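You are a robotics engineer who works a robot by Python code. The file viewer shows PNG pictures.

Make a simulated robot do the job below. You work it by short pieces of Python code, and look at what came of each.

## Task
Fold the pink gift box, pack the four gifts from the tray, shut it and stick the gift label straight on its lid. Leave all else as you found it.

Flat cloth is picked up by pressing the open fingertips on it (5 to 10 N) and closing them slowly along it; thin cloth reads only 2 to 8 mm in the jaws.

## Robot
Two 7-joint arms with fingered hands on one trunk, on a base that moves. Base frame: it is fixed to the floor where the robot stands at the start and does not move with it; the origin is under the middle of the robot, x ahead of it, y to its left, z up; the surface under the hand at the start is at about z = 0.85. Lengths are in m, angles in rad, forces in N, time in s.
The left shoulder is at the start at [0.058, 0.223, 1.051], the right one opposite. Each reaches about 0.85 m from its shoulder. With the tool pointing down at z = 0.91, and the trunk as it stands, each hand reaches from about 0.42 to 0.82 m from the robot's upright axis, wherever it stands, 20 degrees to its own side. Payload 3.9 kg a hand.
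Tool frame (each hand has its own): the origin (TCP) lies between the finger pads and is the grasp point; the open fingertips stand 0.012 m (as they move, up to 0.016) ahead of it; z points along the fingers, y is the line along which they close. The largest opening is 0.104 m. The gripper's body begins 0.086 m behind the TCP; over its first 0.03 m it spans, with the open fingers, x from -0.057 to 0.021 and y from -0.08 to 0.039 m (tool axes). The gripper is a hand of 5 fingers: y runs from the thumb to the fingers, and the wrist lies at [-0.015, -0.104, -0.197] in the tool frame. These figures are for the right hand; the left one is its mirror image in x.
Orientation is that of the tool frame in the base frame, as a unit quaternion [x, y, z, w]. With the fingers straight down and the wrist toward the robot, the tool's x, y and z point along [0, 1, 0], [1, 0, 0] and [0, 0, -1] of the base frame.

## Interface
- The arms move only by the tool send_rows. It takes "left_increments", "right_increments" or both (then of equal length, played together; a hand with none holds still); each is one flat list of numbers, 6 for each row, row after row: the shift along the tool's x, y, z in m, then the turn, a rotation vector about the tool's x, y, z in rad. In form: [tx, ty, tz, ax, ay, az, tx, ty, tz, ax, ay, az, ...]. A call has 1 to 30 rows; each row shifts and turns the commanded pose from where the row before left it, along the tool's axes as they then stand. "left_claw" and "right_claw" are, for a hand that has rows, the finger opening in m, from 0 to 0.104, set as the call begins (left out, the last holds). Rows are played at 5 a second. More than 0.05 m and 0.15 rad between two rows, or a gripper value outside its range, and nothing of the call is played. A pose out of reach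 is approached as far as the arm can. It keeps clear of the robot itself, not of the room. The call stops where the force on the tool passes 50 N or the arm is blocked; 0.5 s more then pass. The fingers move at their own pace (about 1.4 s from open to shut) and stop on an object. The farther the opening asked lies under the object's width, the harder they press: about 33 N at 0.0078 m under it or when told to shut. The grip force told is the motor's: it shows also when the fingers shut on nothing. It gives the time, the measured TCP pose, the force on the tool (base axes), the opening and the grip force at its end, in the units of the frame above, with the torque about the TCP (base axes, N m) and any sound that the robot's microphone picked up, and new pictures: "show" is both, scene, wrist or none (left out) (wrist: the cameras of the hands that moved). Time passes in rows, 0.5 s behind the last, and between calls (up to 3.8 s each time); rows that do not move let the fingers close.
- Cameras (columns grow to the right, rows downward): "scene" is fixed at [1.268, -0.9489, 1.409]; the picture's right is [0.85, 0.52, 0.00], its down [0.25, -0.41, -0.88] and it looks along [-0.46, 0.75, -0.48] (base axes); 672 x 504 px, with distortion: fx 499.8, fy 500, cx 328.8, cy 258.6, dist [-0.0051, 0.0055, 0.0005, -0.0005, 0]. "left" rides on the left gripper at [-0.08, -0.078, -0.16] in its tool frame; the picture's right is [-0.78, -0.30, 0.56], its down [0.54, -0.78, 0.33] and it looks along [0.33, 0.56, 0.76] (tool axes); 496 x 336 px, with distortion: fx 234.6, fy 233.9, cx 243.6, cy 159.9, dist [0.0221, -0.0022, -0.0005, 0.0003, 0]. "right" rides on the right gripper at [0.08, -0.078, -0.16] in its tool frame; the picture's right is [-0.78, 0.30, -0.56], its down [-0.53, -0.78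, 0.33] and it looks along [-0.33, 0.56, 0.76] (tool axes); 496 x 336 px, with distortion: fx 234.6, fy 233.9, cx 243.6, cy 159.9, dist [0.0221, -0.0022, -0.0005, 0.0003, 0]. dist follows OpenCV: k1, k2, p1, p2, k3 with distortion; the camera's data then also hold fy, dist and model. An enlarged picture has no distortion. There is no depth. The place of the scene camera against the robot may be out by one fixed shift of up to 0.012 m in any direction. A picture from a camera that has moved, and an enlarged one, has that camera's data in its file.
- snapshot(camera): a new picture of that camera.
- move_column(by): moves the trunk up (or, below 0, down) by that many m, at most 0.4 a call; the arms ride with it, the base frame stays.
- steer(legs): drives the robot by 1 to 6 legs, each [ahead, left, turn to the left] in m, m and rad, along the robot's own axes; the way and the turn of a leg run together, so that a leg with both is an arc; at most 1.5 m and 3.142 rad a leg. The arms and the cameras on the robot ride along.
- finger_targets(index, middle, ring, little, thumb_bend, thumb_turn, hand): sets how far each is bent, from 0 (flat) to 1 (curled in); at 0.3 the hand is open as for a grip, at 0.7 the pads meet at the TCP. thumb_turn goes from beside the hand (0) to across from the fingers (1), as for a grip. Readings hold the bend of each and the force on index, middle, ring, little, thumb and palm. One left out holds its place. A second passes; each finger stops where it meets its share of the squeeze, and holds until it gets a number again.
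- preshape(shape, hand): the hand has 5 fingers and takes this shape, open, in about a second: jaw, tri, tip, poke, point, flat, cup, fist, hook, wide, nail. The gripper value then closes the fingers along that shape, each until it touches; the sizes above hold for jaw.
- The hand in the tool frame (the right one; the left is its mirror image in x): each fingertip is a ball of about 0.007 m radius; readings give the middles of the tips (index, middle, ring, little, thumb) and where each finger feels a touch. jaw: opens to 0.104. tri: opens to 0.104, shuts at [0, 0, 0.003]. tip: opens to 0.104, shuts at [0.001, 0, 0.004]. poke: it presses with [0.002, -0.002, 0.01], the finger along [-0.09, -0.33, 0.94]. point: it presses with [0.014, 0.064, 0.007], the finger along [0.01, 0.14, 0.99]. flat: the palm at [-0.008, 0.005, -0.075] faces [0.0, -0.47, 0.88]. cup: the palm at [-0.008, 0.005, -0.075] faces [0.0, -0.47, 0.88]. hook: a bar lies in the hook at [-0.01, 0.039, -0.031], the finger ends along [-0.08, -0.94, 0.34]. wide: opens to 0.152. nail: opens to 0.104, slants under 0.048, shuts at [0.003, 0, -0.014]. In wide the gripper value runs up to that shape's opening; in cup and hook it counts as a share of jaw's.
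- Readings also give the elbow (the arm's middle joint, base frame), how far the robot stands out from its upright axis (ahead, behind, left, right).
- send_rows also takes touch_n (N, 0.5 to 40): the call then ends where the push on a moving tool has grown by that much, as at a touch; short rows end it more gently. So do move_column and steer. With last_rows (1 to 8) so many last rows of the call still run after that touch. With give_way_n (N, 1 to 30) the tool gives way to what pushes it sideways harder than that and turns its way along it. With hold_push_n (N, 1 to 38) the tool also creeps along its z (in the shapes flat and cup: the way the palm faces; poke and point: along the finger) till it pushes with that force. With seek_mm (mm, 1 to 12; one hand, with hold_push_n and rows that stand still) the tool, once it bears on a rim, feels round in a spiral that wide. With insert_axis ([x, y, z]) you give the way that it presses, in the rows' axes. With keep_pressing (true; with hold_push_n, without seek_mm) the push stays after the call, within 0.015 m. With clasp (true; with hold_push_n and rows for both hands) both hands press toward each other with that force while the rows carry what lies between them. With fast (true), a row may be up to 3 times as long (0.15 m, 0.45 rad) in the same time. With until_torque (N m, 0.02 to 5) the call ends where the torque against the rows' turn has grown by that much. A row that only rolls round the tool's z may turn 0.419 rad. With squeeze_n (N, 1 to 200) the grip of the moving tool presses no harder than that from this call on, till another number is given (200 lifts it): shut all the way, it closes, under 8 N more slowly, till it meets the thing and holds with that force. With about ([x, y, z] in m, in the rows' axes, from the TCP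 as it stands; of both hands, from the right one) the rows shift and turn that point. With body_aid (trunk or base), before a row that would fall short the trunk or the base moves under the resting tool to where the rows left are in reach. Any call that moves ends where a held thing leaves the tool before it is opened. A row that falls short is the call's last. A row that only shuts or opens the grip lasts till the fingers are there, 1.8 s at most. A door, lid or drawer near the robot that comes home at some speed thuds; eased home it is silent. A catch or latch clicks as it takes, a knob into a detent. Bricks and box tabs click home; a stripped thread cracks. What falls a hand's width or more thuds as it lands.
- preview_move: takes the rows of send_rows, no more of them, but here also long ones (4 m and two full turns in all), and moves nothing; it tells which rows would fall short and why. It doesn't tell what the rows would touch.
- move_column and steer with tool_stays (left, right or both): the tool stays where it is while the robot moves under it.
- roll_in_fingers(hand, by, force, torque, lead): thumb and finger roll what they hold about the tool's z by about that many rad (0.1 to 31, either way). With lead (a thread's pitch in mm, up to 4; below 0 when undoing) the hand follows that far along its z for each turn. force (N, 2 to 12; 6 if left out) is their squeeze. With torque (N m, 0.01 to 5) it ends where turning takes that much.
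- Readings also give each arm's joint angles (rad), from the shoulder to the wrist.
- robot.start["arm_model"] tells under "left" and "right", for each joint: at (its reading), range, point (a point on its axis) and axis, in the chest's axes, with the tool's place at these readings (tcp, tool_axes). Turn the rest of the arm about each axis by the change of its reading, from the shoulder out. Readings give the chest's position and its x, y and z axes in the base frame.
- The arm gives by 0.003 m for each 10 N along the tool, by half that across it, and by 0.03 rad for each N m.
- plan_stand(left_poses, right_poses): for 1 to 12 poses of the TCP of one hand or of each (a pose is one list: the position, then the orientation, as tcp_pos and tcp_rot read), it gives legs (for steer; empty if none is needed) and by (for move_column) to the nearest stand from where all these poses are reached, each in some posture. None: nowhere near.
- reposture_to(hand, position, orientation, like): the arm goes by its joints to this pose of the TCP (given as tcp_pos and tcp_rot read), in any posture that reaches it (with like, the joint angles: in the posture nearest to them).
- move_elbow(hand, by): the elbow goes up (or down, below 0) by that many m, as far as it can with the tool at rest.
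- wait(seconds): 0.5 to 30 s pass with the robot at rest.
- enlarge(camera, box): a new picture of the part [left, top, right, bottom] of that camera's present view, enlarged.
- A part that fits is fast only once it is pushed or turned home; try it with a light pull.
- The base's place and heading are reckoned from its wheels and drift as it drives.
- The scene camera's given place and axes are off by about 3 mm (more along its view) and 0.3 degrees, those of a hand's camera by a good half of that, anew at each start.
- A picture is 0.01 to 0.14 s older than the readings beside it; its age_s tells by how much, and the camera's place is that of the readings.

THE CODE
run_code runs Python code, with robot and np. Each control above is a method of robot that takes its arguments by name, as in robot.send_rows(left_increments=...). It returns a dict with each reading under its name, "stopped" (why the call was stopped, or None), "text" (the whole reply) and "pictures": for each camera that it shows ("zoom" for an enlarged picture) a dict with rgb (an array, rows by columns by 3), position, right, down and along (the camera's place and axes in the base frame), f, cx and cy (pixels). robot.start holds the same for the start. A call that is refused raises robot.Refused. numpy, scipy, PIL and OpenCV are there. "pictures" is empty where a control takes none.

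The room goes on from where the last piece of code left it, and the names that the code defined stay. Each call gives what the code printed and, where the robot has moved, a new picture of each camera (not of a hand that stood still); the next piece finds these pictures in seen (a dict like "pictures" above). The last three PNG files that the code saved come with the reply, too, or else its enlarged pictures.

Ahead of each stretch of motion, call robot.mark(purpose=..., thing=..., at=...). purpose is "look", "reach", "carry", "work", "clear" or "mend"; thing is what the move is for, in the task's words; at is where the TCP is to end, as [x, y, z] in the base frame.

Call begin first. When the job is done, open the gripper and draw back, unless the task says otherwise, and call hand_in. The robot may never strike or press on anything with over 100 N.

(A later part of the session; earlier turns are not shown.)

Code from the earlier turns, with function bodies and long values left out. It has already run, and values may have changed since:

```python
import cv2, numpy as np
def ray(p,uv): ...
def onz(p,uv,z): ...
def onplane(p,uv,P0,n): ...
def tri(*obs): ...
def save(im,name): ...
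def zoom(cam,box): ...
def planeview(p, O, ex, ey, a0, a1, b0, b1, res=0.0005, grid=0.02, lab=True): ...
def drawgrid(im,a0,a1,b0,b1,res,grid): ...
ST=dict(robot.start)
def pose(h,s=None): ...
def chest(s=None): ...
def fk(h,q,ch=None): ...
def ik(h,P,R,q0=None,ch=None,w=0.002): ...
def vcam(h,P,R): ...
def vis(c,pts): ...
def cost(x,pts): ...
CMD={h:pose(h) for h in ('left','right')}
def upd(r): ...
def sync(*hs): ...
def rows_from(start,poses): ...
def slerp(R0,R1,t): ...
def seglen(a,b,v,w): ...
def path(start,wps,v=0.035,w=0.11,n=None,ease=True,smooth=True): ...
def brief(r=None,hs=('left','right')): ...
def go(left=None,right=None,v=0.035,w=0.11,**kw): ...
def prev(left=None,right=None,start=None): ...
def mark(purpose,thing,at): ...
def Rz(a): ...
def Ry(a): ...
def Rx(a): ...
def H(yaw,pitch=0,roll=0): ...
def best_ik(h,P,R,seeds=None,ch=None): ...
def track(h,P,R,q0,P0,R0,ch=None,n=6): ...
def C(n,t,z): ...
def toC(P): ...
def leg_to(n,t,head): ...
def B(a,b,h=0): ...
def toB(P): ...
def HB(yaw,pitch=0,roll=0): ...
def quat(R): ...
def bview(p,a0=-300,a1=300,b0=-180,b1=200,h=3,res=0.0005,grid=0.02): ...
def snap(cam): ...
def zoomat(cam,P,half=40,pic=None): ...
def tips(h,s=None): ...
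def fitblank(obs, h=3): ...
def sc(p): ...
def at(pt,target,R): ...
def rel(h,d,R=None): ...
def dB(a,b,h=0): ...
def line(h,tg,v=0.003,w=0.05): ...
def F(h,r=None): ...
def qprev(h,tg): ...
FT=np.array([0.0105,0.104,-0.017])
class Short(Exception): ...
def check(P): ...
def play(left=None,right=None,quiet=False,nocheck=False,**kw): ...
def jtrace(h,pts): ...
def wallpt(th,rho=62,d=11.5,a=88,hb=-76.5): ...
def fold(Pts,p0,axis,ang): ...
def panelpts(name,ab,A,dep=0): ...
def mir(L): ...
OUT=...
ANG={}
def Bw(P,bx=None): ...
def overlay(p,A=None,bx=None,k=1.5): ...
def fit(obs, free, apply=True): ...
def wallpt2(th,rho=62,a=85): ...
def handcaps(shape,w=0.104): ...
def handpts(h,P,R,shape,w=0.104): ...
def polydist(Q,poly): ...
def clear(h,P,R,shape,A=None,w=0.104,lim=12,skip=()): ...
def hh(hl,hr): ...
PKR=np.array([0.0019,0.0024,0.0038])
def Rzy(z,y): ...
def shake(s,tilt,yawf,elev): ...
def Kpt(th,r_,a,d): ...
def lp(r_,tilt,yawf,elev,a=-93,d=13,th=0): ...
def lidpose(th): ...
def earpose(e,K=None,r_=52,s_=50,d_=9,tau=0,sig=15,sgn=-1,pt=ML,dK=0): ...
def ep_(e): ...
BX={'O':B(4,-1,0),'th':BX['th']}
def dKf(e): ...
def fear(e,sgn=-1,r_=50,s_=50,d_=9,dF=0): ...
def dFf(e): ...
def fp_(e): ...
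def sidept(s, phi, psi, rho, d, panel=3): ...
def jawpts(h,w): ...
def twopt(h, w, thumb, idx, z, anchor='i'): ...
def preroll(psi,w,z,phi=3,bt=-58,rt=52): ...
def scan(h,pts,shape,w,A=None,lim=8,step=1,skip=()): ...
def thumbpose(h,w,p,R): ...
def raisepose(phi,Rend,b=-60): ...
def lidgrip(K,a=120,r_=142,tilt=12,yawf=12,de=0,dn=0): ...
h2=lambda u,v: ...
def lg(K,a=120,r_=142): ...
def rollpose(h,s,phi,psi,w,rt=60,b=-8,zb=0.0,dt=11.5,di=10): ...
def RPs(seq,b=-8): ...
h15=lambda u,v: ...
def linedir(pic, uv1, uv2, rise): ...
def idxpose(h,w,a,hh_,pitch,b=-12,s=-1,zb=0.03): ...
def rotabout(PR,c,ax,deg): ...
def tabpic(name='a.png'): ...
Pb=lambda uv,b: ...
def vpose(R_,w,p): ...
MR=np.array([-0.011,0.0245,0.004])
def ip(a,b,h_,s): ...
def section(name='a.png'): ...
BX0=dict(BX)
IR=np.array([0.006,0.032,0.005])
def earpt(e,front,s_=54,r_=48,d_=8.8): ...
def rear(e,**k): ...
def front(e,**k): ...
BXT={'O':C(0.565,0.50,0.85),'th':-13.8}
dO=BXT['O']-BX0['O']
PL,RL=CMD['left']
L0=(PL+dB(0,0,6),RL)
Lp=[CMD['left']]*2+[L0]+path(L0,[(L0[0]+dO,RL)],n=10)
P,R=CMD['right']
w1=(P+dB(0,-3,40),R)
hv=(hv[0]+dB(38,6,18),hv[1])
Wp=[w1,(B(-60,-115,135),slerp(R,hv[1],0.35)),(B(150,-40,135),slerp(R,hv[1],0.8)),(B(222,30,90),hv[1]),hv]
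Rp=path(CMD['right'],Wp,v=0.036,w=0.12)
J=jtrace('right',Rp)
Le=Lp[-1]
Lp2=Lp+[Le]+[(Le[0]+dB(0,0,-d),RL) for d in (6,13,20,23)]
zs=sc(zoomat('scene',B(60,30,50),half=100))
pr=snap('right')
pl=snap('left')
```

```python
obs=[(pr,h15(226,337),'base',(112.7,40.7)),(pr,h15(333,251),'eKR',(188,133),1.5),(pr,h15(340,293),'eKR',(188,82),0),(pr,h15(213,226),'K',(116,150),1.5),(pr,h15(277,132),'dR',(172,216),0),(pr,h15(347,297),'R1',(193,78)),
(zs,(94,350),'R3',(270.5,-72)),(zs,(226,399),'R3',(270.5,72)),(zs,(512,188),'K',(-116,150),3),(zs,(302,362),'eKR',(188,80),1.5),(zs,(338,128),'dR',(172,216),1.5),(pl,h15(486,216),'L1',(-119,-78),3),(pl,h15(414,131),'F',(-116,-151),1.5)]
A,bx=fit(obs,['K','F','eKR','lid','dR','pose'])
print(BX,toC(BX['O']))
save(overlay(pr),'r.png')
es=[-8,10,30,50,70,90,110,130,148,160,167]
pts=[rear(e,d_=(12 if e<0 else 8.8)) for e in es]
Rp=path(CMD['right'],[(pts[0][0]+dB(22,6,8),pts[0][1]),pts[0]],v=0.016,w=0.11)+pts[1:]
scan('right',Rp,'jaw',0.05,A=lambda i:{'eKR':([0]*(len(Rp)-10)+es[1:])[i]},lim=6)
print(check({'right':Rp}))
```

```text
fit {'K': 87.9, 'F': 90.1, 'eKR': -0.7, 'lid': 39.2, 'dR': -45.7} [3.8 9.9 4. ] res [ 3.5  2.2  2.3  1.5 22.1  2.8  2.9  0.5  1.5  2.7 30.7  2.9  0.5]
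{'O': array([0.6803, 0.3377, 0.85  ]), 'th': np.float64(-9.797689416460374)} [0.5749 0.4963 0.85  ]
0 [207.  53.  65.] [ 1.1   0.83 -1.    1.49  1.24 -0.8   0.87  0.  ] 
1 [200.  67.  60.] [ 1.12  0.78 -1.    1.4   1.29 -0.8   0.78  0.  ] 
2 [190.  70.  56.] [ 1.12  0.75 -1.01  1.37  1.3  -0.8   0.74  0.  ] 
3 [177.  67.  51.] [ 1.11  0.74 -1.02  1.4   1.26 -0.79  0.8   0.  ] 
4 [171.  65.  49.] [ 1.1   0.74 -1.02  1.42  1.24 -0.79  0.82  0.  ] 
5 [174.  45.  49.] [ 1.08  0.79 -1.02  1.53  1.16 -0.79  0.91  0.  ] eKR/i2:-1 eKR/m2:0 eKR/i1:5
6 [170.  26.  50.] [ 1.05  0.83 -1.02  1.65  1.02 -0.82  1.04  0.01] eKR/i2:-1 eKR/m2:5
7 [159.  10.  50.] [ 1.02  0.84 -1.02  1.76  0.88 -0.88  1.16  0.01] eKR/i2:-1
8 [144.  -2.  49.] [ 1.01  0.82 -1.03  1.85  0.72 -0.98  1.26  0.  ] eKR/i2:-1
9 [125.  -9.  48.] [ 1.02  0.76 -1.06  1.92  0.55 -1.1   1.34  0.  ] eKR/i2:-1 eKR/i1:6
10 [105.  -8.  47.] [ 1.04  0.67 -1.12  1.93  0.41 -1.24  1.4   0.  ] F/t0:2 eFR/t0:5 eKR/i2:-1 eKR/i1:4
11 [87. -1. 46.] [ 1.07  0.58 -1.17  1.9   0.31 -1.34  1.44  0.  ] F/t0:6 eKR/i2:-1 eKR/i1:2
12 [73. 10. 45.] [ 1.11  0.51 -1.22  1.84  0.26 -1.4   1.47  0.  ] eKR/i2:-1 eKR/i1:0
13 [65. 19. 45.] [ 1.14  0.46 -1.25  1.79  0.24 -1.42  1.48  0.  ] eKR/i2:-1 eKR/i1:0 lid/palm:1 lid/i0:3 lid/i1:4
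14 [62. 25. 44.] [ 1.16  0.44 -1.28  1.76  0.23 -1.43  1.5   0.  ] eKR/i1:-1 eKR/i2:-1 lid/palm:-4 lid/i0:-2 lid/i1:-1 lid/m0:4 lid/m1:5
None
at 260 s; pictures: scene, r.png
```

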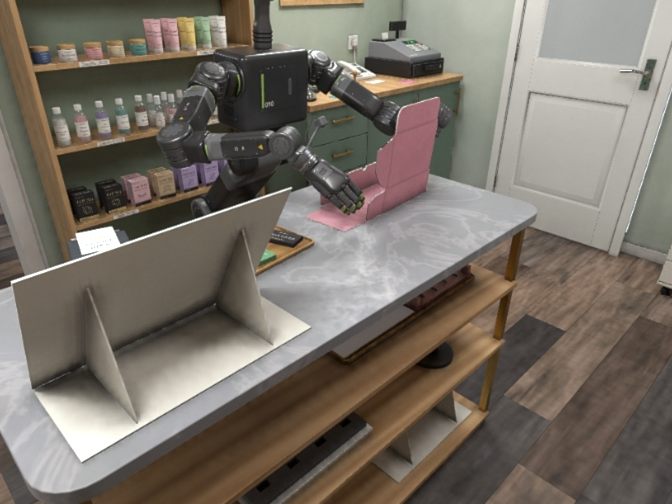

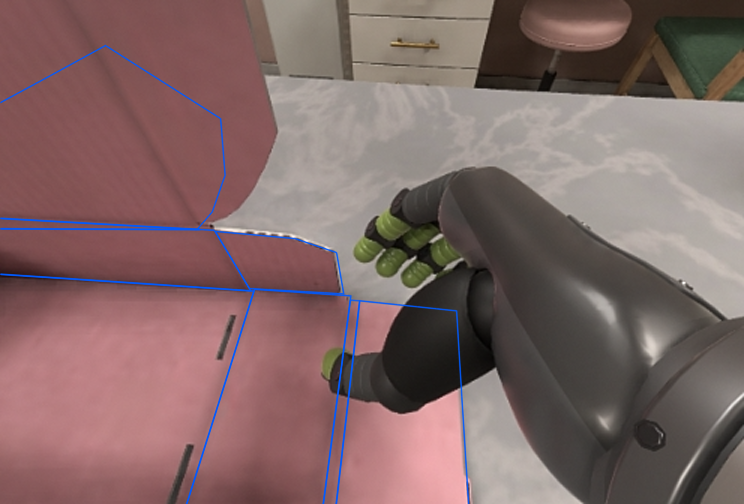

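```python
ANG.update(lid=0,dR=0)
obs[10]=(zs,(338,128),'dR',(172,271),1.5)
A,bx=fit(obs,['K','F','eKR','lid','pose'])
def rear(e,**k):
    roll=np.interp(e,[0,60,120,170],[38,30,16,10]); pit=np.interp(e,[0,60,120,170],[0,2,8,18]); yw=np.interp(e,[0,90,170],[-8,-12,-18])
    return at(IR,B(*earpt(e,False,r_=np.interp(e,[0,90],[46,54]),s_=np.interp(e,[0,90],[55,50]),**k)),HB(yw,pit,roll))
pts=[rear(e,d_=(12 if e<0 else 8.8)) for e in es]
Rp=path(CMD['right'],[(pts[0][0]+dB(22,6,8),pts[0][1]),pts[0]],v=0.016,w=0.11)+pts[1:]
scan('right',Rp,'jaw',0.05,A=lambda i:{'eKR':([0]*(len(Rp)-10)+es[1:])[i]},lim=8)
Lp=[rel('left',dB(-2,0,3))]
mark('work','right rear ear of the gift box',Rp[-1][0])
try: r=play(right=Rp,left=Lp)
except Short as e: print(e)
print(F('right'),F('left'),[np.round(toB(p),1) for p in tips('right')])
pr=snap('right'); save(overlay(pr,{**ANG,'eKR':167}),'r.png')
zs=sc(zoomat('scene',B(60,30,50),half=100)); save(overlay(zs,{**ANG,'eKR':167},k=1),'s.png')
```

```text
fit {'K': 86.6, 'F': 91.2, 'eKR': -0.2, 'lid': -1.9} [-1.6 -1.   0.3] res [1.8 1.2 0.4 0.3 1.2 1.4 2.1 2.  0.4 1.8 0.3 4.1 0.2]
0 [210.  52.  64.] [ 1.1   0.84 -1.    1.49  1.24 -0.8   0.88  0.  ] 
1 [204.  65.  60.] [ 1.11  0.79 -1.    1.42  1.28 -0.8   0.8   0.  ] 
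2 [197.  72.  56.] [ 1.12  0.75 -1.    1.36  1.31 -0.8   0.74  0.  ] 
3 [188.  71.  52.] [ 1.11  0.74 -1.01  1.37  1.3  -0.79  0.74  0.  ] 
4 [177.  68.  48.] [ 1.11  0.73 -1.02  1.39  1.26 -0.79  0.79  0.  ] 
5 [172.  66.  46.] [ 1.1   0.73 -1.02  1.41  1.24 -0.78  0.81  0.  ] 
6 [174.  46.  49.] [ 1.08  0.79 -1.02  1.52  1.17 -0.8   0.9   0.  ] eKR/i2:-1 eKR/m2:0 eKR/i1:4 eKR/m1:7 eKR/r2:7
7 [169.  28.  51.] [ 1.07  0.82 -1.03  1.63  1.06 -0.85  1.02  0.01] eKR/i2:-1 eKR/m2:5 eKR/i1:7
8 [158.  12.  54.] [ 1.07  0.83 -1.03  1.73  0.94 -0.92  1.13  0.  ] eKR/i2:-1
9 [143.   2.  56.] [ 1.07  0.8  -1.05  1.81  0.82 -1.01  1.23  0.  ] eKR/i2:-1
10 [125.  -3.  58.] [ 1.1   0.75 -1.09  1.86  0.69 -1.13  1.31  0.  ] eKR/i2:-1 eKR/i1:6
11 [107.  -3.  57.] [ 1.14  0.67 -1.14  1.87  0.58 -1.26  1.38  0.  ] eKR/i2:-1 eKR/i1:4
12 [89.  3. 56.] [ 1.17  0.59 -1.21  1.86  0.48 -1.34  1.43  0.  ] eKR/i2:-1 eKR/i1:2
13 [76. 13. 53.] [ 1.19  0.52 -1.27  1.82  0.38 -1.38  1.49  0.  ] eKR/i2:-1 eKR/i1:1
14 [69. 22. 52.] [ 1.21  0.48 -1.31  1.79  0.32 -1.4   1.52  0.  ] eKR/i2:-1 eKR/i1:0
15 [66. 28. 51.] [ 1.23  0.46 -1.35  1.76  0.3  -1.41  1.54  0.  ] eKR/i2:-1 eKR/i1:0 eKR/m2:7 eKR/m1:7
t 263.9 stopped: None
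  left [0.6988 0.4633 0.8622] err [ 4.4 -2.9 11.1] rot 0.018 F [0.1, 1.5, 29.2] T [-0.44, 0.24, -0.04] w 0.0124 ff [36.2, 7.7, 3.5, 0.3, 32.0, 0.0] q [1.012, 0.445, -0.661, 1.251, 1.454, -1.546, -1.093]
  right [0.6939 0.2731 0.8998] err [-2.1  3.4 -0.9] rot 0.015 F [-0.4, -0.1, -0.1] T [0.02, 0.02, 0.03] w 0.0504 ff [0.7, 0.0, 0.0, 0.0, 0.1, 0.0] q [1.194, 0.44, -1.292, 1.77, 0.281, -1.449, 1.494]
  text: ["left joints allow a turn about the tool's z of: [1.745, -2.443]", "right joints allow a turn about the tool's z of: [1.92, -1.222]", 'stops so far: 1, the hardest at 51 N']
[ 0.2 -0.4 -0.1] [-1.5 -0.1 29.2] [array([66.2, 57. , 56.1]), array([82.5, 52.8, 54.2]), array([99.2, 48.2, 54.7]), array([114. ,  42.5,  64.4]), array([52.4, -5.2, 37.6])]
at 264 s; pictures: scene, right, r.png, s.png
```

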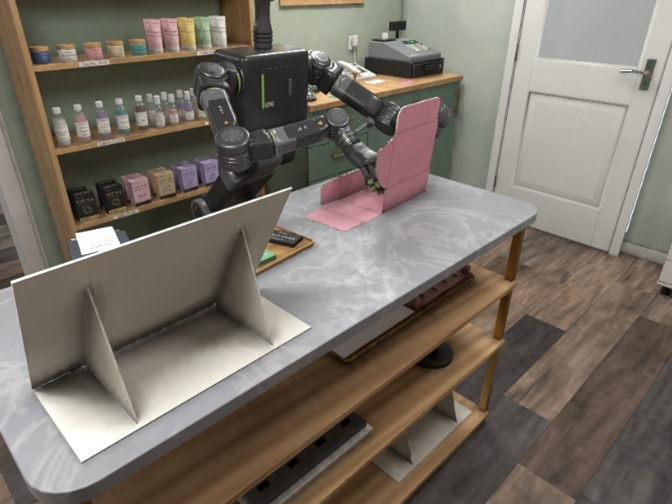

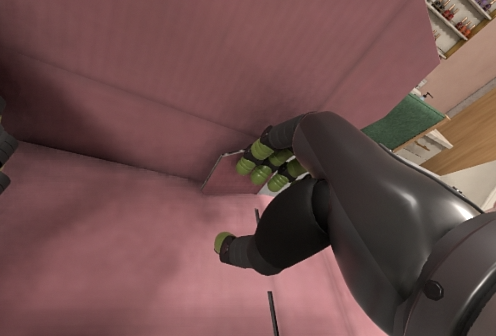

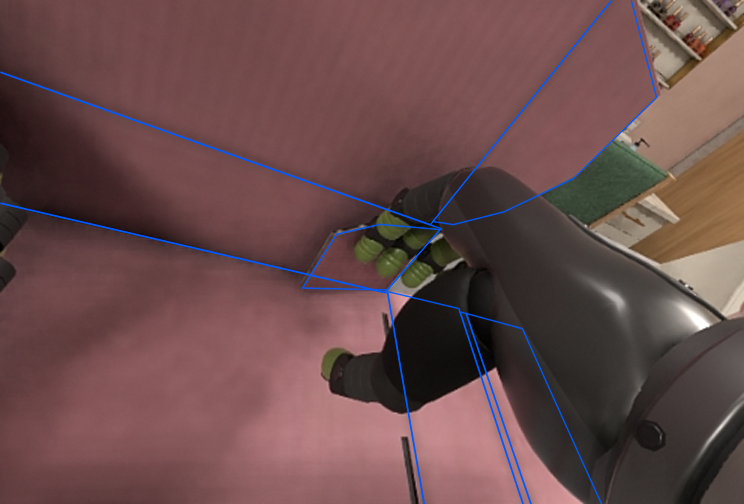

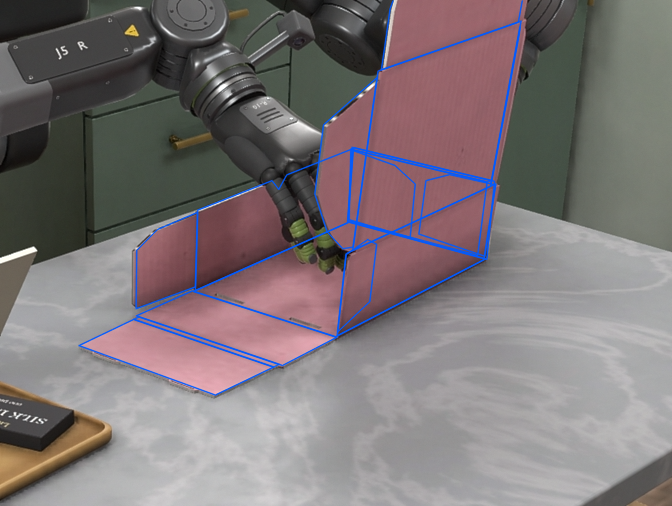

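```python
def front(e,d_=9.5):
    return at(IR,B(*earpt(e,True,r_=np.interp(e,[0,90],[48,55]),s_=50,d_=d_)),HB(np.interp(e,[0,70,140,170],[6,16,20,20]),np.interp(e,[0,90,170],[4,2,2]),np.interp(e,[0,170],[8,0])))
f0=front(-8,d_=16)
back=[rear(e) for e in (155,135,112,95)]
hop=[at(IR,B(140,5,88),HB(-4,4,18)),at(IR,B(162,-55,98),HB(2,2,12)),at(IR,B(168,-98,86),f0[1]),f0]
es=[0,18,38,58,78,98,118,136,151,161,167]
Rp=back+path(back[-1],hop,v=0.026,w=0.11); n0=len(Rp); Rp+=[front(e,d_=np.interp(e,[0,60],[12,9])) for e in es]
scan('right',Rp,'jaw',0.05,A=lambda i:{'eKR':([155,135,112,95]+[90]*40)[i],'eFR':([-5]*n0+es)[i]},lim=6)
e_=check({'right':Rp}); print(e_)
```

```text
0 [72. 18. 52.] [ 1.2   0.5  -1.29  1.81  0.34 -1.4   1.5   0.  ] eKR/i2:-1 eKR/i1:0
1 [85.  5. 55.] [ 1.21  0.58 -1.26  1.85  0.46 -1.34  1.48  0.  ] eKR/i2:-1 eKR/i1:1
2 [105.  -3.  57.] [ 1.2   0.68 -1.22  1.88  0.59 -1.24  1.43  0.  ] eKR/i2:-1 eKR/i1:3
3 [121.  -4.  58.] [ 1.18  0.75 -1.19  1.87  0.68 -1.13  1.38  0.  ] eKR/i2:-1 eKR/i1:6
4 [126.  -7.  65.] [ 1.2   0.77 -1.19  1.88  0.73 -1.13  1.34  0.  ] eKR/i2:-1
5 [139. -19.  83.] [ 1.24  0.83 -1.18  1.91  0.84 -1.13  1.22  0.  ] 
6 [150. -36.  92.] [ 1.27  0.88 -1.18  1.95  0.92 -1.14  1.14  0.  ] 
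7 [161. -60.  98.] [ 1.29  0.94 -1.18  2.02  0.97 -1.17  1.1   0.  ] 
8 [170. -85. 101.] [ 1.31  1.   -1.19  2.1   1.01 -1.2   1.07  0.  ] 
9 [ 175. -115.   96.] [ 1.29  1.07 -1.21  2.21  0.98 -1.19  1.07  0.02] 
10 [ 178. -129.   86.] [ 1.27  1.11 -1.23  2.27  0.93 -1.18  1.07  0.03] 
11 [ 175. -130.   63.] [ 1.22  1.1  -1.26  2.26  0.85 -1.14  1.09  0.02] eFR/m2:4 eFR/i1:5 eFR/i2:5
12 [ 173. -130.   52.] [ 1.2   1.09 -1.27  2.26  0.82 -1.12  1.1   0.02] eFR/m1:-1 eFR/m2:1 eFR/i1:2 eFR/i2:3 eFR/r2:5
13 [ 176. -119.   52.] [ 1.21  1.08 -1.27  2.22  0.83 -1.11  1.08  0.01] eFR/i1:-5 eFR/m1:-4 eFR/m2:-3 eFR/i2:-3 eFR/r2:5
14 [ 178. -101.   53.] [ 1.23  1.05 -1.28  2.14  0.89 -1.08  0.98  0.  ] eFR/i1:-5 eFR/i2:-4 eFR/m1:0 eFR/m2:1
15 [174. -83.  55.] [ 1.26  1.   -1.28  2.06  0.94 -1.07  0.88  0.  ] eFR/i1:-4 eFR/i2:-3 eFR/m1:5 eFR/m2:5
16 [164. -67.  56.] [ 1.29  0.94 -1.29  1.99  0.98 -1.07  0.81  0.  ] eFR/i1:-3 eFR/i2:-3
17 [150. -57.  58.] [ 1.31  0.88 -1.3   1.95  0.99 -1.09  0.77  0.  ] eFR/i2:-2 eFR/i1:-1
18 [134. -53.  59.] [ 1.33  0.83 -1.31  1.93  0.98 -1.12  0.77  0.  ] eFR/i2:-1 eFR/i1:1
19 [117. -55.  59.] [ 1.34  0.79 -1.32  1.94  0.95 -1.14  0.8   0.  ] F/t2:4 eFR/i2:-1 eFR/i1:2 eFR/t2:4
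20 [103. -62.  59.] [ 1.34  0.76 -1.34  1.96  0.93 -1.17  0.82  0.  ] F/t2:5 eFR/i2:-1 eFR/i1:3
21 [ 93. -71.  60.] [ 1.35  0.75 -1.35  2.    0.9  -1.2   0.86  0.  ] eFR/i2:-1 eFR/i1:4
22 [ 88. -79.  60.] [ 1.36  0.74 -1.36  2.02  0.88 -1.22  0.9   0.  ] eFR/i2:-1 eFR/i1:4
23 [ 86. -83.  60.] [ 1.36  0.74 -1.37  2.04  0.87 -1.23  0.92  0.  ] eFR/i2:-1 eFR/i1:4
None
at 264 s; pictures: scene
```

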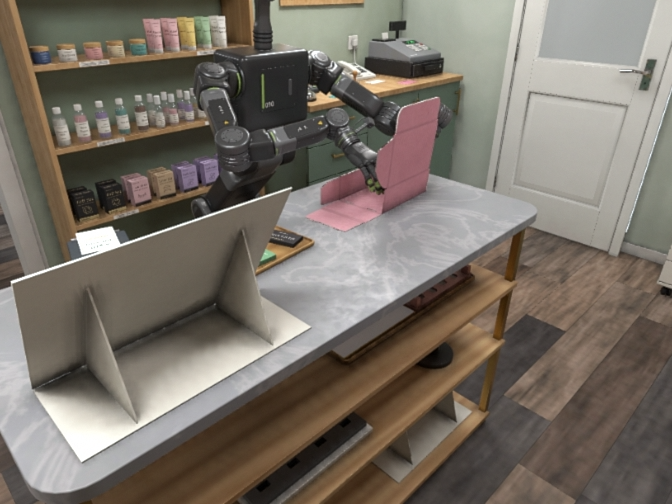

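```python
f0=front(-8,d_=22)
hop=[at(IR,B(140,5,88),HB(-4,4,18)),at(IR,B(162,-58,99),HB(2,2,12)),at(IR,B(166,-104,88),f0[1]),f0]
Rp=back+path(back[-1],hop,v=0.026,w=0.11)+[front(e,d_=np.interp(e,[0,60],[14,9])) for e in es]
mark('work','right front ear of the gift box',Rp[-1][0])
try: r=play(right=Rp)
except Short as e: print(e)
brief(hs=['left']); print(F('right'),F('left'),[np.round(toB(p),1) for p in tips('right')])
ANG.update(eKR=90)
pr=snap('right'); save(overlay(pr,{**ANG,'eFR':167}),'r.png')
zs=sc(zoomat('scene',B(90,0,40),half=55)); save(overlay(zs,{**ANG,'eFR':167},k=1),'s.png')
zl=zoomat('left',B(100,-40,50),half=70); save(overlay(zl,{**ANG,'eFR':167},k=1.5),'l.png')
```

```text
t 269.4 stopped: None
  right [0.5812 0.2695 0.9103] err [-1.9  1.   0.4] rot 0.007 F [1.1, -0.3, -0.9] T [-0.06, -0.03, -0.04] w 0.0509 ff [0.6, 0.1, 0.0, 0.0, 0.0, 0.0] q [1.25, 0.709, -1.239, 2.049, 0.843, -1.312, 0.862]
  text: ["right joints allow a turn about the tool's z of: [2.618, -3.665]", 'stops so far: 1, the hardest at 51 N']
t 269.4 stopped: None
  left [0.6988 0.4632 0.8622] err [ 4.4 -3.  11.1] rot 0.019 F [0.1, 1.4, 30.6] T [-0.46, 0.28, -0.04] w 0.0124 ff [37.8, 7.5, 3.4, 0.3, 31.9, 0.0] q [1.011, 0.445, -0.663, 1.246, 1.454, -1.545, -1.098]
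  text: ["right joints allow a turn about the tool's z of: [2.618, -3.665]", 'stops so far: 1, the hardest at 51 N']
[ 0.1  1.1 -0.9] [-1.4 -0.1 30.6] [array([ 67.4, -56.7,  57.3]), array([ 86.2, -50.9,  56.7]), array([100.4, -45. ,  61.2]), array([113. , -38.9,  73.4]), array([  97.1, -116.7,   56.7])]
at 270 s; pictures: scene, right, r.png, s.png, l.png
```

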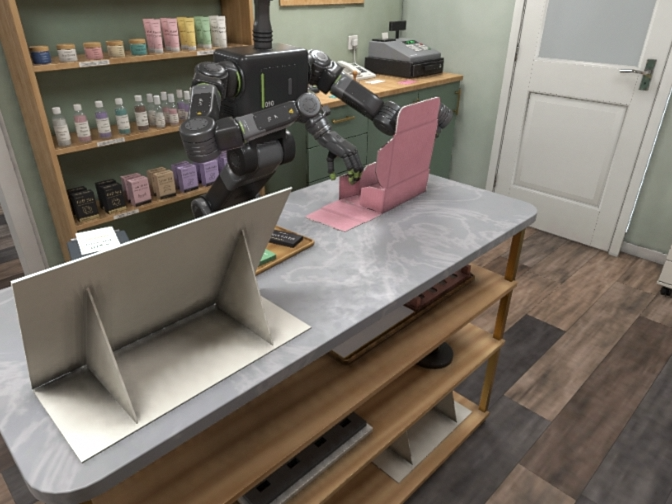

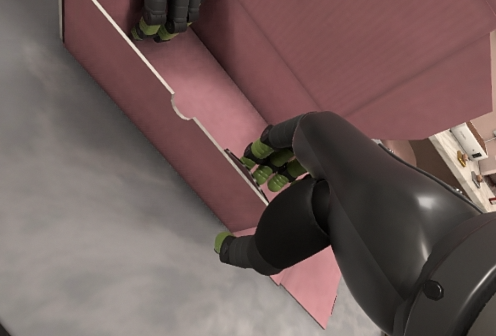

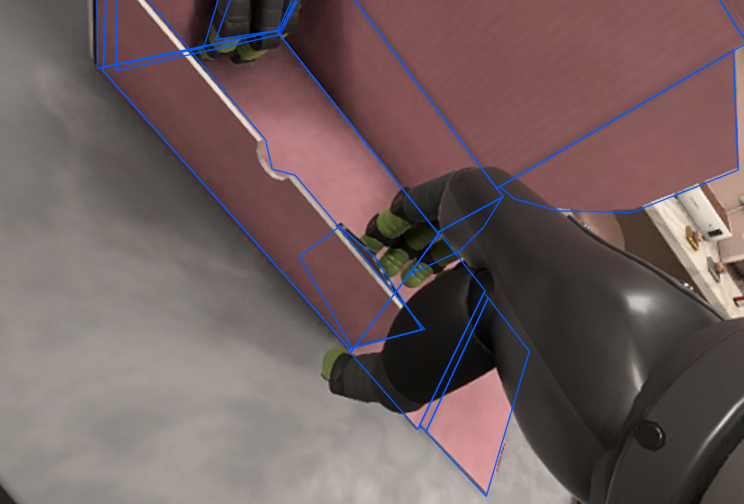

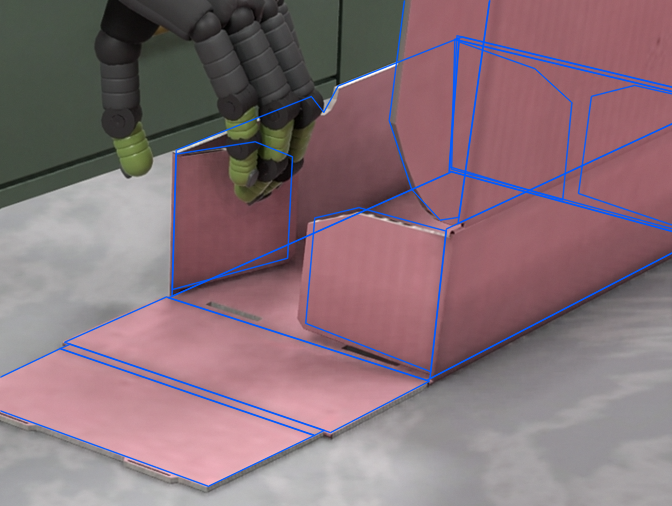

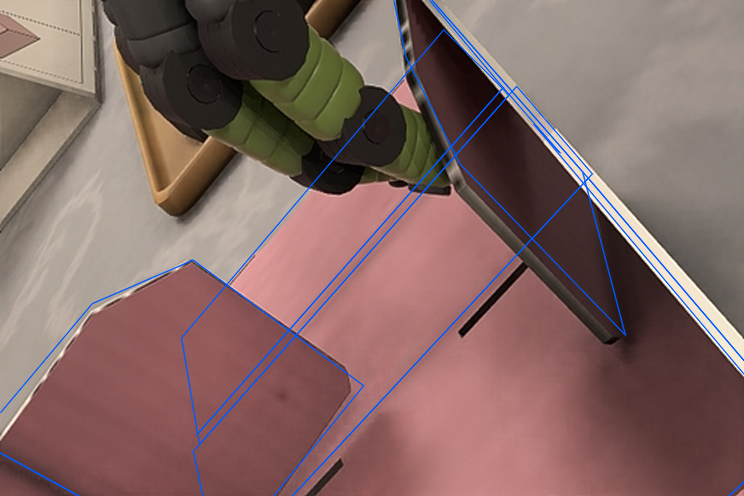

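```python
ANG.update(F=90,eFR=90,eKR=90)
EDGE=B(-120.5,0,0); AXL=dB(0,-1000)
def fingpose(a,h_,pitch,b=-14,yaw=86): return at(IR,B(a,b,h_),HB(yaw,pitch))
P,R=CMD['right']
back=[(P+dB(0,-3.5,0),R),(P+dB(0,-3.5,0),R)]+[front(e,d_=9) for e in (152,130,108,92)]
pre=fingpose(288,58,45)
W=[at(IR,B(150,-45,90),HB(26,6,3)),at(IR,B(225,-110,88),HB(48,24)),at(IR,B(295,-75,66),HB(74,40)),pre]
Rp=back+path(back[-1],W,v=0.032,w=0.13)
PL,RL=CMD['left']; pc=pose('left')[0]+pose('left')[1]@np.array([0,0.0095,0.002])
L0=(PL+dB(0,0,13),RL); pcc=pc+(L0[0]-pose('left')[0])
L1_=rotabout(L0,pcc,AXL,7.5)
def ltilt(t): return rotabout(L1_,EDGE+(pcc-pc),AXL,t)
n=len(Rp); tl=[1.5,4,7,10,12.5,14]
Lp=[CMD['left']]*(n-len(tl)-4)+[(PL+dB(0,0,7),RL),L0,rotabout(L0,pcc,AXL,3.7),L1_]+[ltilt(t) for t in tl]
tt=[0]*(n-len(tl))+tl; J=jtrace('right',Rp); JL=jtrace('left',Lp)
for i,p in enumerate(Rp):
    if i>=5: print(i,tt[i],toB(p[0]).round(0),J[i].round(2),clear('right',*rotabout(p,EDGE,AXL,-tt[i]),'jaw',None,0.05,lim=14),'|',clear('right',*p,'jaw',None,0.05,lim=14,skip=list(OUT)))
print(JL[-1].round(2),check({'left':Lp,'right':Rp}))
```

```text
5 0 [139. -55.  60.] [ 1.28  0.84 -1.26  1.93  0.98 -1.13  0.75  0.  ] eFR/i2:-3 eFR/i1:-1 eFR/m2:13 eFR/m1:13 | 
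6 0 [146. -58.  70.] [ 1.29  0.88 -1.24  1.95  1.01 -1.11  0.7   0.  ] eFR/i2:3 eFR/i1:9 | 
7 0 [165. -69.  90.] [ 1.3   0.97 -1.21  1.99  1.12 -1.04  0.54  0.  ]  | 
8 0 [187. -84.  91.] [ 1.25  1.11 -1.19  2.03  1.22 -0.88  0.36  0.01]  | 
9 0 [ 210. -104.   88.] [ 1.18  1.25 -1.19  2.07  1.38 -0.7   0.11  0.01]  | 
10 0 [ 232. -121.   84.] [ 1.09  1.37 -1.16  2.05  1.69 -0.55 -0.29  0.02]  | 
11 0 [ 252. -126.   80.] [ 0.92  1.42 -1.04  1.98  2.09 -0.52 -0.8   0.03]  | 
12 0 [ 274. -120.   74.] [ 0.64  1.34 -0.72  1.81  2.33 -0.72 -1.14  0.03]  | 
13 1.5 [ 297. -108.   65.] [ 0.49  1.16 -0.43  1.59  2.3  -1.02 -1.26  0.01]  | 
14 4 [315. -94.  57.] [ 0.56  0.97 -0.31  1.34  2.23 -1.32 -1.36  0.01] table/t2:-4 | 
15 7 [323. -78.  50.] [ 0.7   0.84 -0.32  1.08  2.2  -1.55 -1.48  0.02] table/t0:-13 | 
16 10 [321. -55.  44.] [ 0.92  0.74 -0.48  0.75  2.21 -1.71 -1.63  0.05] table/cuff:-30 | table/t2:13
17 12.5 [317. -23.  40.] [ 1.23  0.54 -0.67  0.16  2.15 -1.91 -1.89  6.03] table/cuff:-36 | table/t2:8
18 14 [315. -10.  39.] [ 1.25  0.52 -0.68  0.14  2.15 -1.9  -1.91 13.85] table/cuff:-36 | table/t2:6
[ 0.98  0.59 -0.79  1.15  1.96 -1.33 -1.37  0.  ] right hand would fall short: row 18, 19 (row 18: the arm is stretched; short by 0.006 m and 0.017 rad; the last pose is in reach with the trunk moved by -0.15 m; with body_aid the robot looks for a place from which the rows are in reach)
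at 270 s; pictures: scene
```

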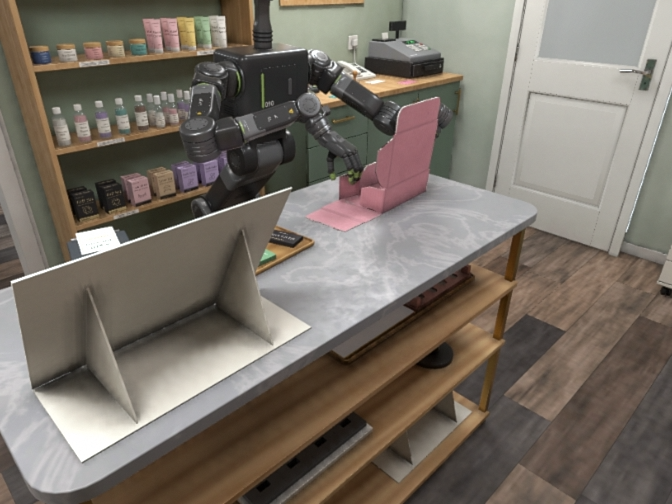

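```python
def rpt(phi,psi,rho,d=9.0):
    u=lambda t:np.array([np.cos(t),np.sin(t)]); no=lambda t:np.array([np.sin(t),-np.cos(t)]); f=np.radians(phi); t2=f+np.radians(psi)/2; t3=f+np.radians(psi)
    return np.array([118.5,1.25])+74.2*u(f)+6.5*u(t2)+rho*u(t3)+d*no(t3)
pre=fingpose(283,58,45,b=-30,yaw=55); ins=fingpose(249,58,45,b=-28,yaw=55)
W=[at(IR,B(150,-45,90),HB(26,6,3)),at(IR,B(225,-105,88),HB(40,24)),at(IR,B(288,-80,66),HB(51,40)),pre]
Rp=back+path(back[-1],W,v=0.03,w=0.12); n=len(Rp)+2
Lp=[CMD['left']]*(n-len(tl)-4)+[(PL+dB(0,0,7),RL),L0,rotabout(L0,pcc,AXL,3.7),L1_]+[ltilt(t) for t in tl]
tt=[0]*(n-len(tl))+tl; Rq=Rp+[pre]*2+[ins]; tt+=[14]; J=jtrace('right',Rq)
for i,p in enumerate(Rq):
    if i>=7: print(i,tt[i],toB(p[0]).round(0),J[i].round(2),clear('right',*rotabout(p,EDGE,AXL,-tt[i]),'jaw',None,0.05,lim=14).split('table')[0],'|',clear('right',*p,'jaw',None,0.05,lim=14,skip=list(OUT)))
seq=[(42,0,56,17,45,57),(54,0,52,13,45,60),(66,0,52,10,45,63),(78,0,53,9,45,66),(88,0,55,9,45,69),(91,14,56,9,45,72),(91,32,56,9,42,75),(90,52,55,9,37,78),(89,72,54,9,30,81),(87.5,92,51,9,22,84),(87,110,48,9,13,86),(86.5,124,47,9,6,88),(86,136,47,9,-1,88)]
def seqpose(f,p,rho,d,pit,yw): 
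    q=rpt(f,p,rho,d); return fingpose(q[0],q[1],pit,b=np.interp(yw,[55,88],[-28,-12]),yaw=yw)
SP=[seqpose(*s) for s in seq]; J=jtrace('right',Rq+SP)[len(Rq):]
for s,p,j in zip(seq,SP,J): print(s[:2],rpt(*s[:4]).round(0),toB(p[0]+p[1]@jawpts('right',0.05)[1]).round(0),j.round(2),clear('right',*p,'jaw',{'R1':s[0],'R2':s[1]/2,'R3':s[1]/2},0.05,lim=5))
print(check({'left':Lp,'right':Rp}),check({'right':Rq+SP}))
```

```text
7 0 [163. -67.  89.] [ 1.3   0.96 -1.21  1.99  1.12 -1.05  0.56  0.  ]  | 
8 0 [185. -83.  91.] [ 1.25  1.1  -1.2   2.04  1.18 -0.89  0.42  0.01]  | 
9 0 [ 210. -106.   88.] [ 1.18  1.27 -1.2   2.11  1.27 -0.68  0.25  0.01]  | 
10 0 [ 235. -123.   83.] [ 1.11  1.41 -1.22  2.11  1.49 -0.47 -0.07  0.02]  | 
11 0 [ 259. -123.   77.] [ 0.94  1.46 -1.11  2.03  2.02 -0.37 -0.7   0.05]  | 
12 0 [ 288. -113.   65.] [ 0.33  1.35 -0.47  1.85  2.36 -0.54 -1.16  0.07]  | 
13 1.5 [310. -99.  53.] [ 0.21  1.09 -0.17  1.65  2.27 -0.84 -1.26  0.01]  | 
14 4 [313. -82.  45.] [ 0.29  0.91 -0.08  1.51  2.17 -1.04 -1.3   0.01]  | table/t2:14
15 7 [310. -52.  40.] [ 0.43  0.77 -0.07  1.34  2.09 -1.17 -1.34  0.01] R3/i2:13  | table/t2:8
16 10 [308. -40.  39.] [ 0.48  0.71 -0.04  1.27  2.03 -1.23 -1.35  0.  ] R3/i2:14  | table/t2:6
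17 12.5 [308. -40.  39.] [ 0.48  0.68 -0.01  1.27  1.99 -1.26 -1.34  0.  ]  | table/t2:6
18 14 [308. -40.  39.] [ 0.48  0.66  0.02  1.27  1.96 -1.28 -1.33  0.  ]  | table/t2:6
19 14 [274. -38.  39.] [ 0.45  0.62  0.01  1.37  1.91 -1.22 -1.27  0.  ] R3/i1:-4 R3/i0:-2 R3/m1:6 R3/m0:9 R3/i2:10 R3/m2:13  | table/t2:6
(42, 0) [231.  80.] [273. -47.  33.] [ 0.49  0.61 -0.    1.41  1.88 -1.23 -1.2   0.  ] R3/i1:-2 R3/i2:0
(54, 0) [207. 101.] [249. -43.  54.] [ 0.54  0.59 -0.04  1.44  1.87 -1.25 -1.15  0.  ] R3/i1:-2 R3/i2:-1
(66, 0) [182. 118.] [225. -39.  72.] [ 0.6   0.57 -0.08  1.46  1.85 -1.26 -1.1   0.  ] R3/i1:-1 R3/i2:0
(78, 0) [155. 130.] [199. -36.  84.] [ 0.65  0.54 -0.13  1.46  1.84 -1.27 -1.07  0.  ] R3/i2:0 R3/i1:2
(88, 0) [132. 137.] [177. -32.  90.] [ 0.69  0.51 -0.17  1.44  1.84 -1.29 -1.07  0.  ] R3/i2:0
(91, 14) [110. 138.] [155. -28.  92.] [ 0.73  0.48 -0.21  1.41  1.84 -1.31 -1.08  0.  ] R3/i2:-1 R3/m2:5
(91, 32) [ 92. 134.] [140. -25.  89.] [ 0.79  0.46 -0.28  1.37  1.83 -1.33 -1.08  0.  ] R3/i2:-1 R3/m2:3
(90, 52) [ 78. 122.] [129. -22.  82.] [ 0.86  0.46 -0.38  1.33  1.8  -1.36 -1.07  0.  ] R1/t2:4 R2/t2:3 R3/i2:-2 R3/m2:1 R3/t2:4
(89, 72) [ 68. 107.] [124. -18.  74.] [ 0.95  0.46 -0.49  1.28  1.77 -1.39 -1.07  0.  ] eFR/t2:2 R1/t2:-6 R2/t2:-6 R3/i2:-2 R3/m2:-1 R3/t2:1 R3/r2:4
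(87.5, 92) [66. 90.] [127. -14.  64.] [ 1.04  0.46 -0.63  1.22  1.74 -1.42 -1.07  0.  ] eFR/t2:0 R1/t2:-6 R2/t2:0 R3/i2:-2 R3/m2:-2 R3/r2:1
(87, 110) [69. 74.] [132. -11.  58.] [ 1.14  0.46 -0.78  1.19  1.71 -1.44 -1.06  0.  ] eFR/t2:4 R1/t2:-1 R3/m2:-3 R3/i2:-2 R3/r2:0
(86.5, 124) [72. 63.] [137.  -8.  55.] [ 1.23  0.46 -0.92  1.16  1.7  -1.45 -1.06  0.  ] R1/t2:3 R3/m2:-2 R3/i2:-2 R3/r2:0
(86, 136) [77. 53.] [142.  -8.  54.] [ 1.3   0.46 -1.04  1.16  1.68 -1.44 -1.01  0.  ] R3/m2:-2 R3/i2:-2 R3/r2:0
None None
at 270 s; pictures: scene
```

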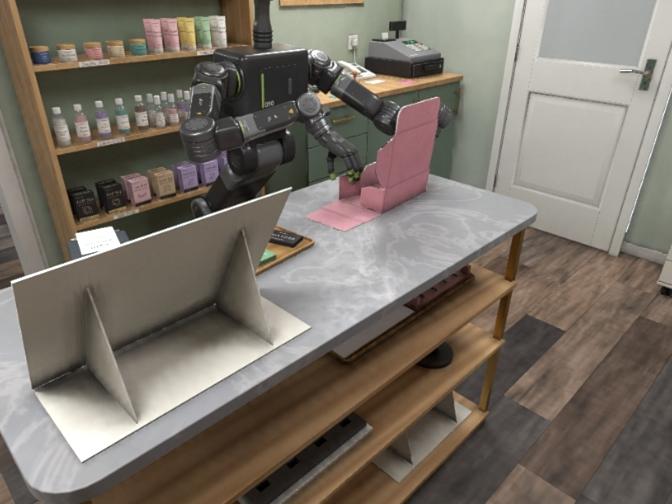

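```python
IR66=np.array([0.006,0.040,0.0045])
def fingpose(a,h_,pitch,b=-14,yaw=86): return at(IR66,B(a,b,h_),HB(yaw,pitch))
pre=fingpose(282,64,40,b=-30,yaw=55); ins=fingpose(248,64,40,b=-28,yaw=55)
W=[at(IR66,B(150,-42,90),HB(26,6,3)),at(IR66,B(225,-100,90),HB(40,22)),at(IR66,B(287,-78,70),HB(51,36)),pre]
Rp=path(back[-1],W,v=0.03,w=0.12); n=len(Rp)+2
tl=[1.5,4,7,10,13,15]
Lp=[CMD['left']]*(n-len(tl)-4)+[(PL+dB(0,0,7),RL),L0,rotabout(L0,pcc,AXL,3.7),L1_]+[ltilt(t) for t in tl]
tt=[0]*(n-len(tl))+tl+[15]
print([clear('right',*rotabout(p,EDGE,AXL,-t),'jaw',None,0.066,lim=12).split('table')[0] for p,t in zip(Rp+[pre]*2+[ins],tt)],clear('right',*pre,'jaw',None,0.066,lim=14))
mark('reach','right side flap of the gift box',pre[0])
try:
    play(right=back,quiet=True)
    r=play(right=Rp,left=Lp,right_claw=0.066)
except Short as e: print(e)
print(F('right'),F('left'),ST['left_touch'])
zs=sc(zoomat('scene',B(120,0,60),half=90)); save(zs['rgb'],'s.png')
pr=snap('right'); pl=snap('left')
```

```text
['eFR/i2:0 eFR/i1:9', '', '', '', '', '', '', '', '', '', 'R3/i2:10 ', '', '', 'R3/i1:-4 R3/i0:-3 R3/m1:6 R3/m0:9 R3/i2:11 '] table/t2:6
t 275.3 stopped: None
  left [0.6973 0.4683 0.86  ] err [ 2.4 -0.6 -1.2] rot 0.025 F [0.5, 1.5, 8.3] T [0.02, -0.07, -0.08] w 0.0117 ff [18.4, 8.3, 4.5, 0.8, 35.6, 0.1] q [0.867, 0.459, -0.468, 1.168, 1.695, -1.499, -1.337]
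  right [0.5823 0.0403 0.8923] err [-1.8  2.2  0.6] rot 0.02 F [0.7, -0.7, 0.3] T [0.0, 0.0, 0.0] w 0.0648 ff [0.0, 0.0, 0.0, 0.1, 0.1, 0.1] q [0.661, 1.068, -0.651, 1.358, 2.494, -0.939, -1.478]
  text: ["left joints allow a turn about the tool's z of: [1.745, -4.014]", "right joints allow a turn about the tool's z of: [0.698, -1.92]", 'stops so far: 1, the hardest at 51 N']
[0.6 0.8 0.3] [-1.6  0.2  8.3] [[-0.0062, 0.0175, 0.0036], [0.0103, 0.0139, 0.0023], [0.0268, 0.0127, 0.0], [0.0407, 0.0118, -0.0127], [-0.0018, 0.0063, 0.0023]]
at 275 s; pictures: scene, right, left, s.png
```

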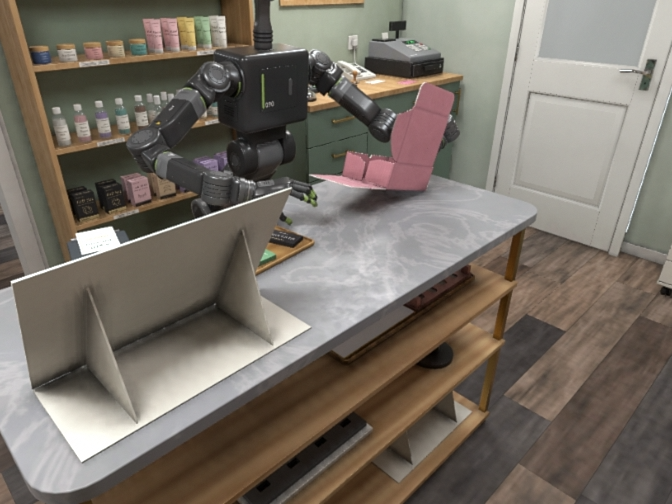

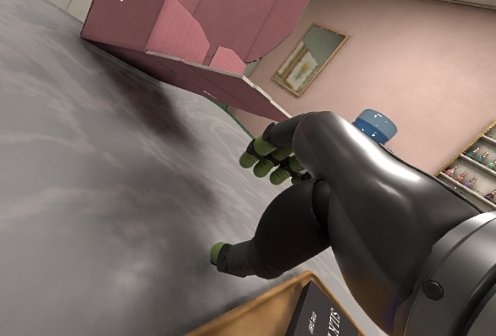

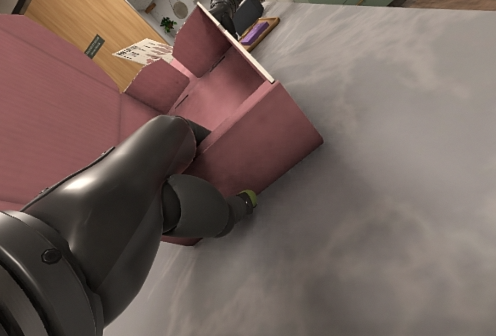

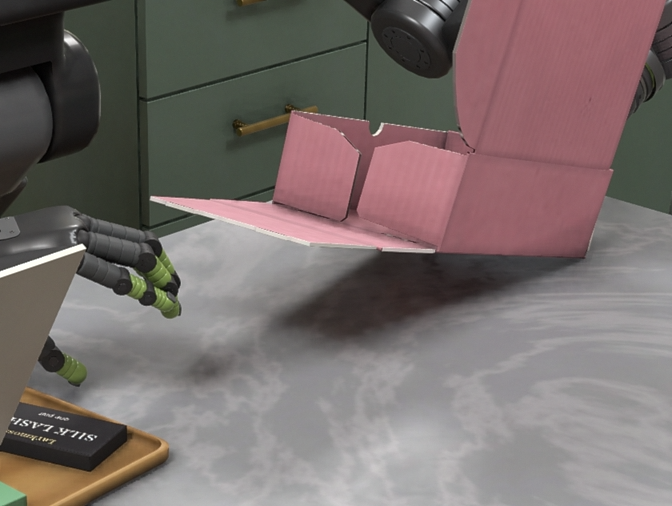

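```python
Pf=tri((zs,(151,199)),(pr,(245,76))); print(Pf)
Pf=Pf[0] if isinstance(Pf,tuple) else Pf
print(toB(Pf))
print('rear corner',toB(onplane(zs,(311,245),B(0,72,0),dB(0,1000))).round(1),'left edge',toB(onz(zs,(586,256),0.85)).round(1),toB(onz(pr,(82,38),0.85)).round(1))
print([np.round(toB(p),1) for p in tips('left')],[np.round(toB(p),1) for p in tips('right')])
Rl=pose('left')[1]; print('left y',(Rl[:,1]@dB(1000,0)),(Rl[:,1]@dB(0,1000)),Rl[2,1])
```

```text
(array([0.5713, 0.1023, 0.971 ]), array([0.003, 0.003]))
[251.7361 -67.5409 120.9593]
rear corner [[244.  72. 115.]] left edge [[-128.6   72.8    0. ]] [[-148.   -73.3    0. ]]
[array([-110.2,  -13.5,   14.8]), array([-110.5,    4.2,   15. ]), array([-111.3,   22.5,   17.8]), array([-115.8,   35.8,   30.2]), array([-128.3,   -6. ,   10.4])] [array([279.6, -32. ,  64.9]), array([289.4, -18.2,  64.7]), array([300.9,  -4.4,  67.7]), array([314.3,   2.6,  77.8]), array([335.4, -63.8,  14.3])]
left y 0.9062703588509731 -0.11185005225390093 0.4076316995511117
at 275 s; pictures: none, as the robot has not moved
```

```python
print(OUT)
print(IR,IR66,MR,PKR,FT)
print(EDGE,AXL)
brief()
print(toB(tips('left')).round(1)); print(toB(tips('right')).round(1))
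```

```text
{'base': [(-118.5, -76.5), (118.5, -76.5), (118.5, 76.5), (-118.5, 76.5)], 'F': [(-116, -76.5), (116, -76.5), (116, -151), (11, -151), (0, -140), (-11, -151), (-116, -151)], 'K': [(-116, 76.5), (116, 76.5), (116, 150), (-116, 150)], 'eFR': [(116, -80), (188, -80), (188, -133), (164, -145.5), (116, -149)], 'eKR': [(116, 80), (188, 80), (188, 133), (164, 145.5), (116, 149)], 'R1': [(118.5, -78), (193, -78), (193, 78), (118.5, 78)], 'R2': [(193, -74.5), (200, -74.5), (200, 74.5), (193, 74.5)], 'R3': [(200, -74.5), (270.5, -72), (270.5, 72), (200, 74.5)], 'lid': [(-107, 150), (107, 150), (107, 299), (-107, 299)], 'dR': [(107, 153), (122, 156), (148, 178), (172, 216), (172, 271), (107, 294)], 'tuck': [(-102.5, 299), (102.5, 299), (102.5, 346), (96, 361), (82, 367), (-82, 367), (-96, 361), (-102.5, 346)], 'eFL': [(-116, -80), (-188, -80), (-188, -133), (-164, -145.5), (-116, -149)], 'eKL': [(-116, 80), (-188, 80), (-188, 133), (-164, 145.5), (-116, 149)], 'L1': [(-118.5, -78), (-193, -78), (-193, 78), (-118.5, 78)], 'L2': [(-193, -74.5), (-200, -74.5), (-200, 74.5), (-193, 74.5)], 'L3': [(-200, -74.5), (-270.5, -72), (-270.5, 72), (-200, 74.5)], 'dL': [(-107, 153), (-122, 156), (-148, 178), (-172, 216), (-172, 271), (-107, 294)]}
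[0.006 0.032 0.005] [0.006  0.04   0.0045] [-0.011   0.0245  0.004 ] [0.0019 0.0024 0.0038] [ 0.0105  0.104  -0.017 ]
[0.6995 0.4583 0.85  ] [-0.9862  0.1655  0.    ]
t 275.3 stopped: None
  left [0.6973 0.4683 0.86  ] err [ 2.4 -0.6 -1.2] rot 0.025 F [0.5, 1.5, 8.3] T [0.02, -0.07, -0.08] w 0.0117 ff [18.4, 8.3, 4.5, 0.8, 35.6, 0.1] q [0.867, 0.459, -0.468, 1.168, 1.695, -1.499, -1.337]
  right [0.5823 0.0403 0.8923] err [-1.8  2.2  0.6] rot 0.02 F [0.7, -0.7, 0.3] T [0.0, 0.0, 0.0] w 0.0648 ff [0.0, 0.0, 0.0, 0.1, 0.1, 0.1] q [0.661, 1.068, -0.651, 1.358, 2.494, -0.939, -1.478]
  text: ["left joints allow a turn about the tool's z of: [1.745, -4.014]", "right joints allow a turn about the tool's z of: [0.698, -1.92]", 'stops so far: 1, the hardest at 51 N']
[[-110.2  -13.5   14.8]
 [-110.5    4.2   15. ]
 [-111.3   22.5   17.8]
 [-115.8   35.8   30.2]
 [-128.3   -6.    10.4]]
[[279.6 -32.   64.9]
 [289.4 -18.2  64.7]
 [300.9  -4.4  67.7]
 [314.3   2.6  77.8]
 [335.4 -63.8  14.3]]
at 275 s; pictures: none, as the robot has not moved
```

```python
S=snap('scene'); L_=snap('left'); R_=snap('right')
from PIL import Image
Image.fromarray(S['rgb']).resize((1344,1008),Image.BICUBIC).save('s.png')
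Image.fromarray(np.hstack([cv2.resize(L_['rgb'],None,fx=1.5,fy=1.5,interpolation=cv2.INTER_CUBIC),cv2.resize(R_['rgb'],None,fx=1.5,fy=1.5,interpolation=cv2.INTER_CUBIC)])).save('lr.png')
```

```text
at 275 s; pictures: s.png, lr.png
```

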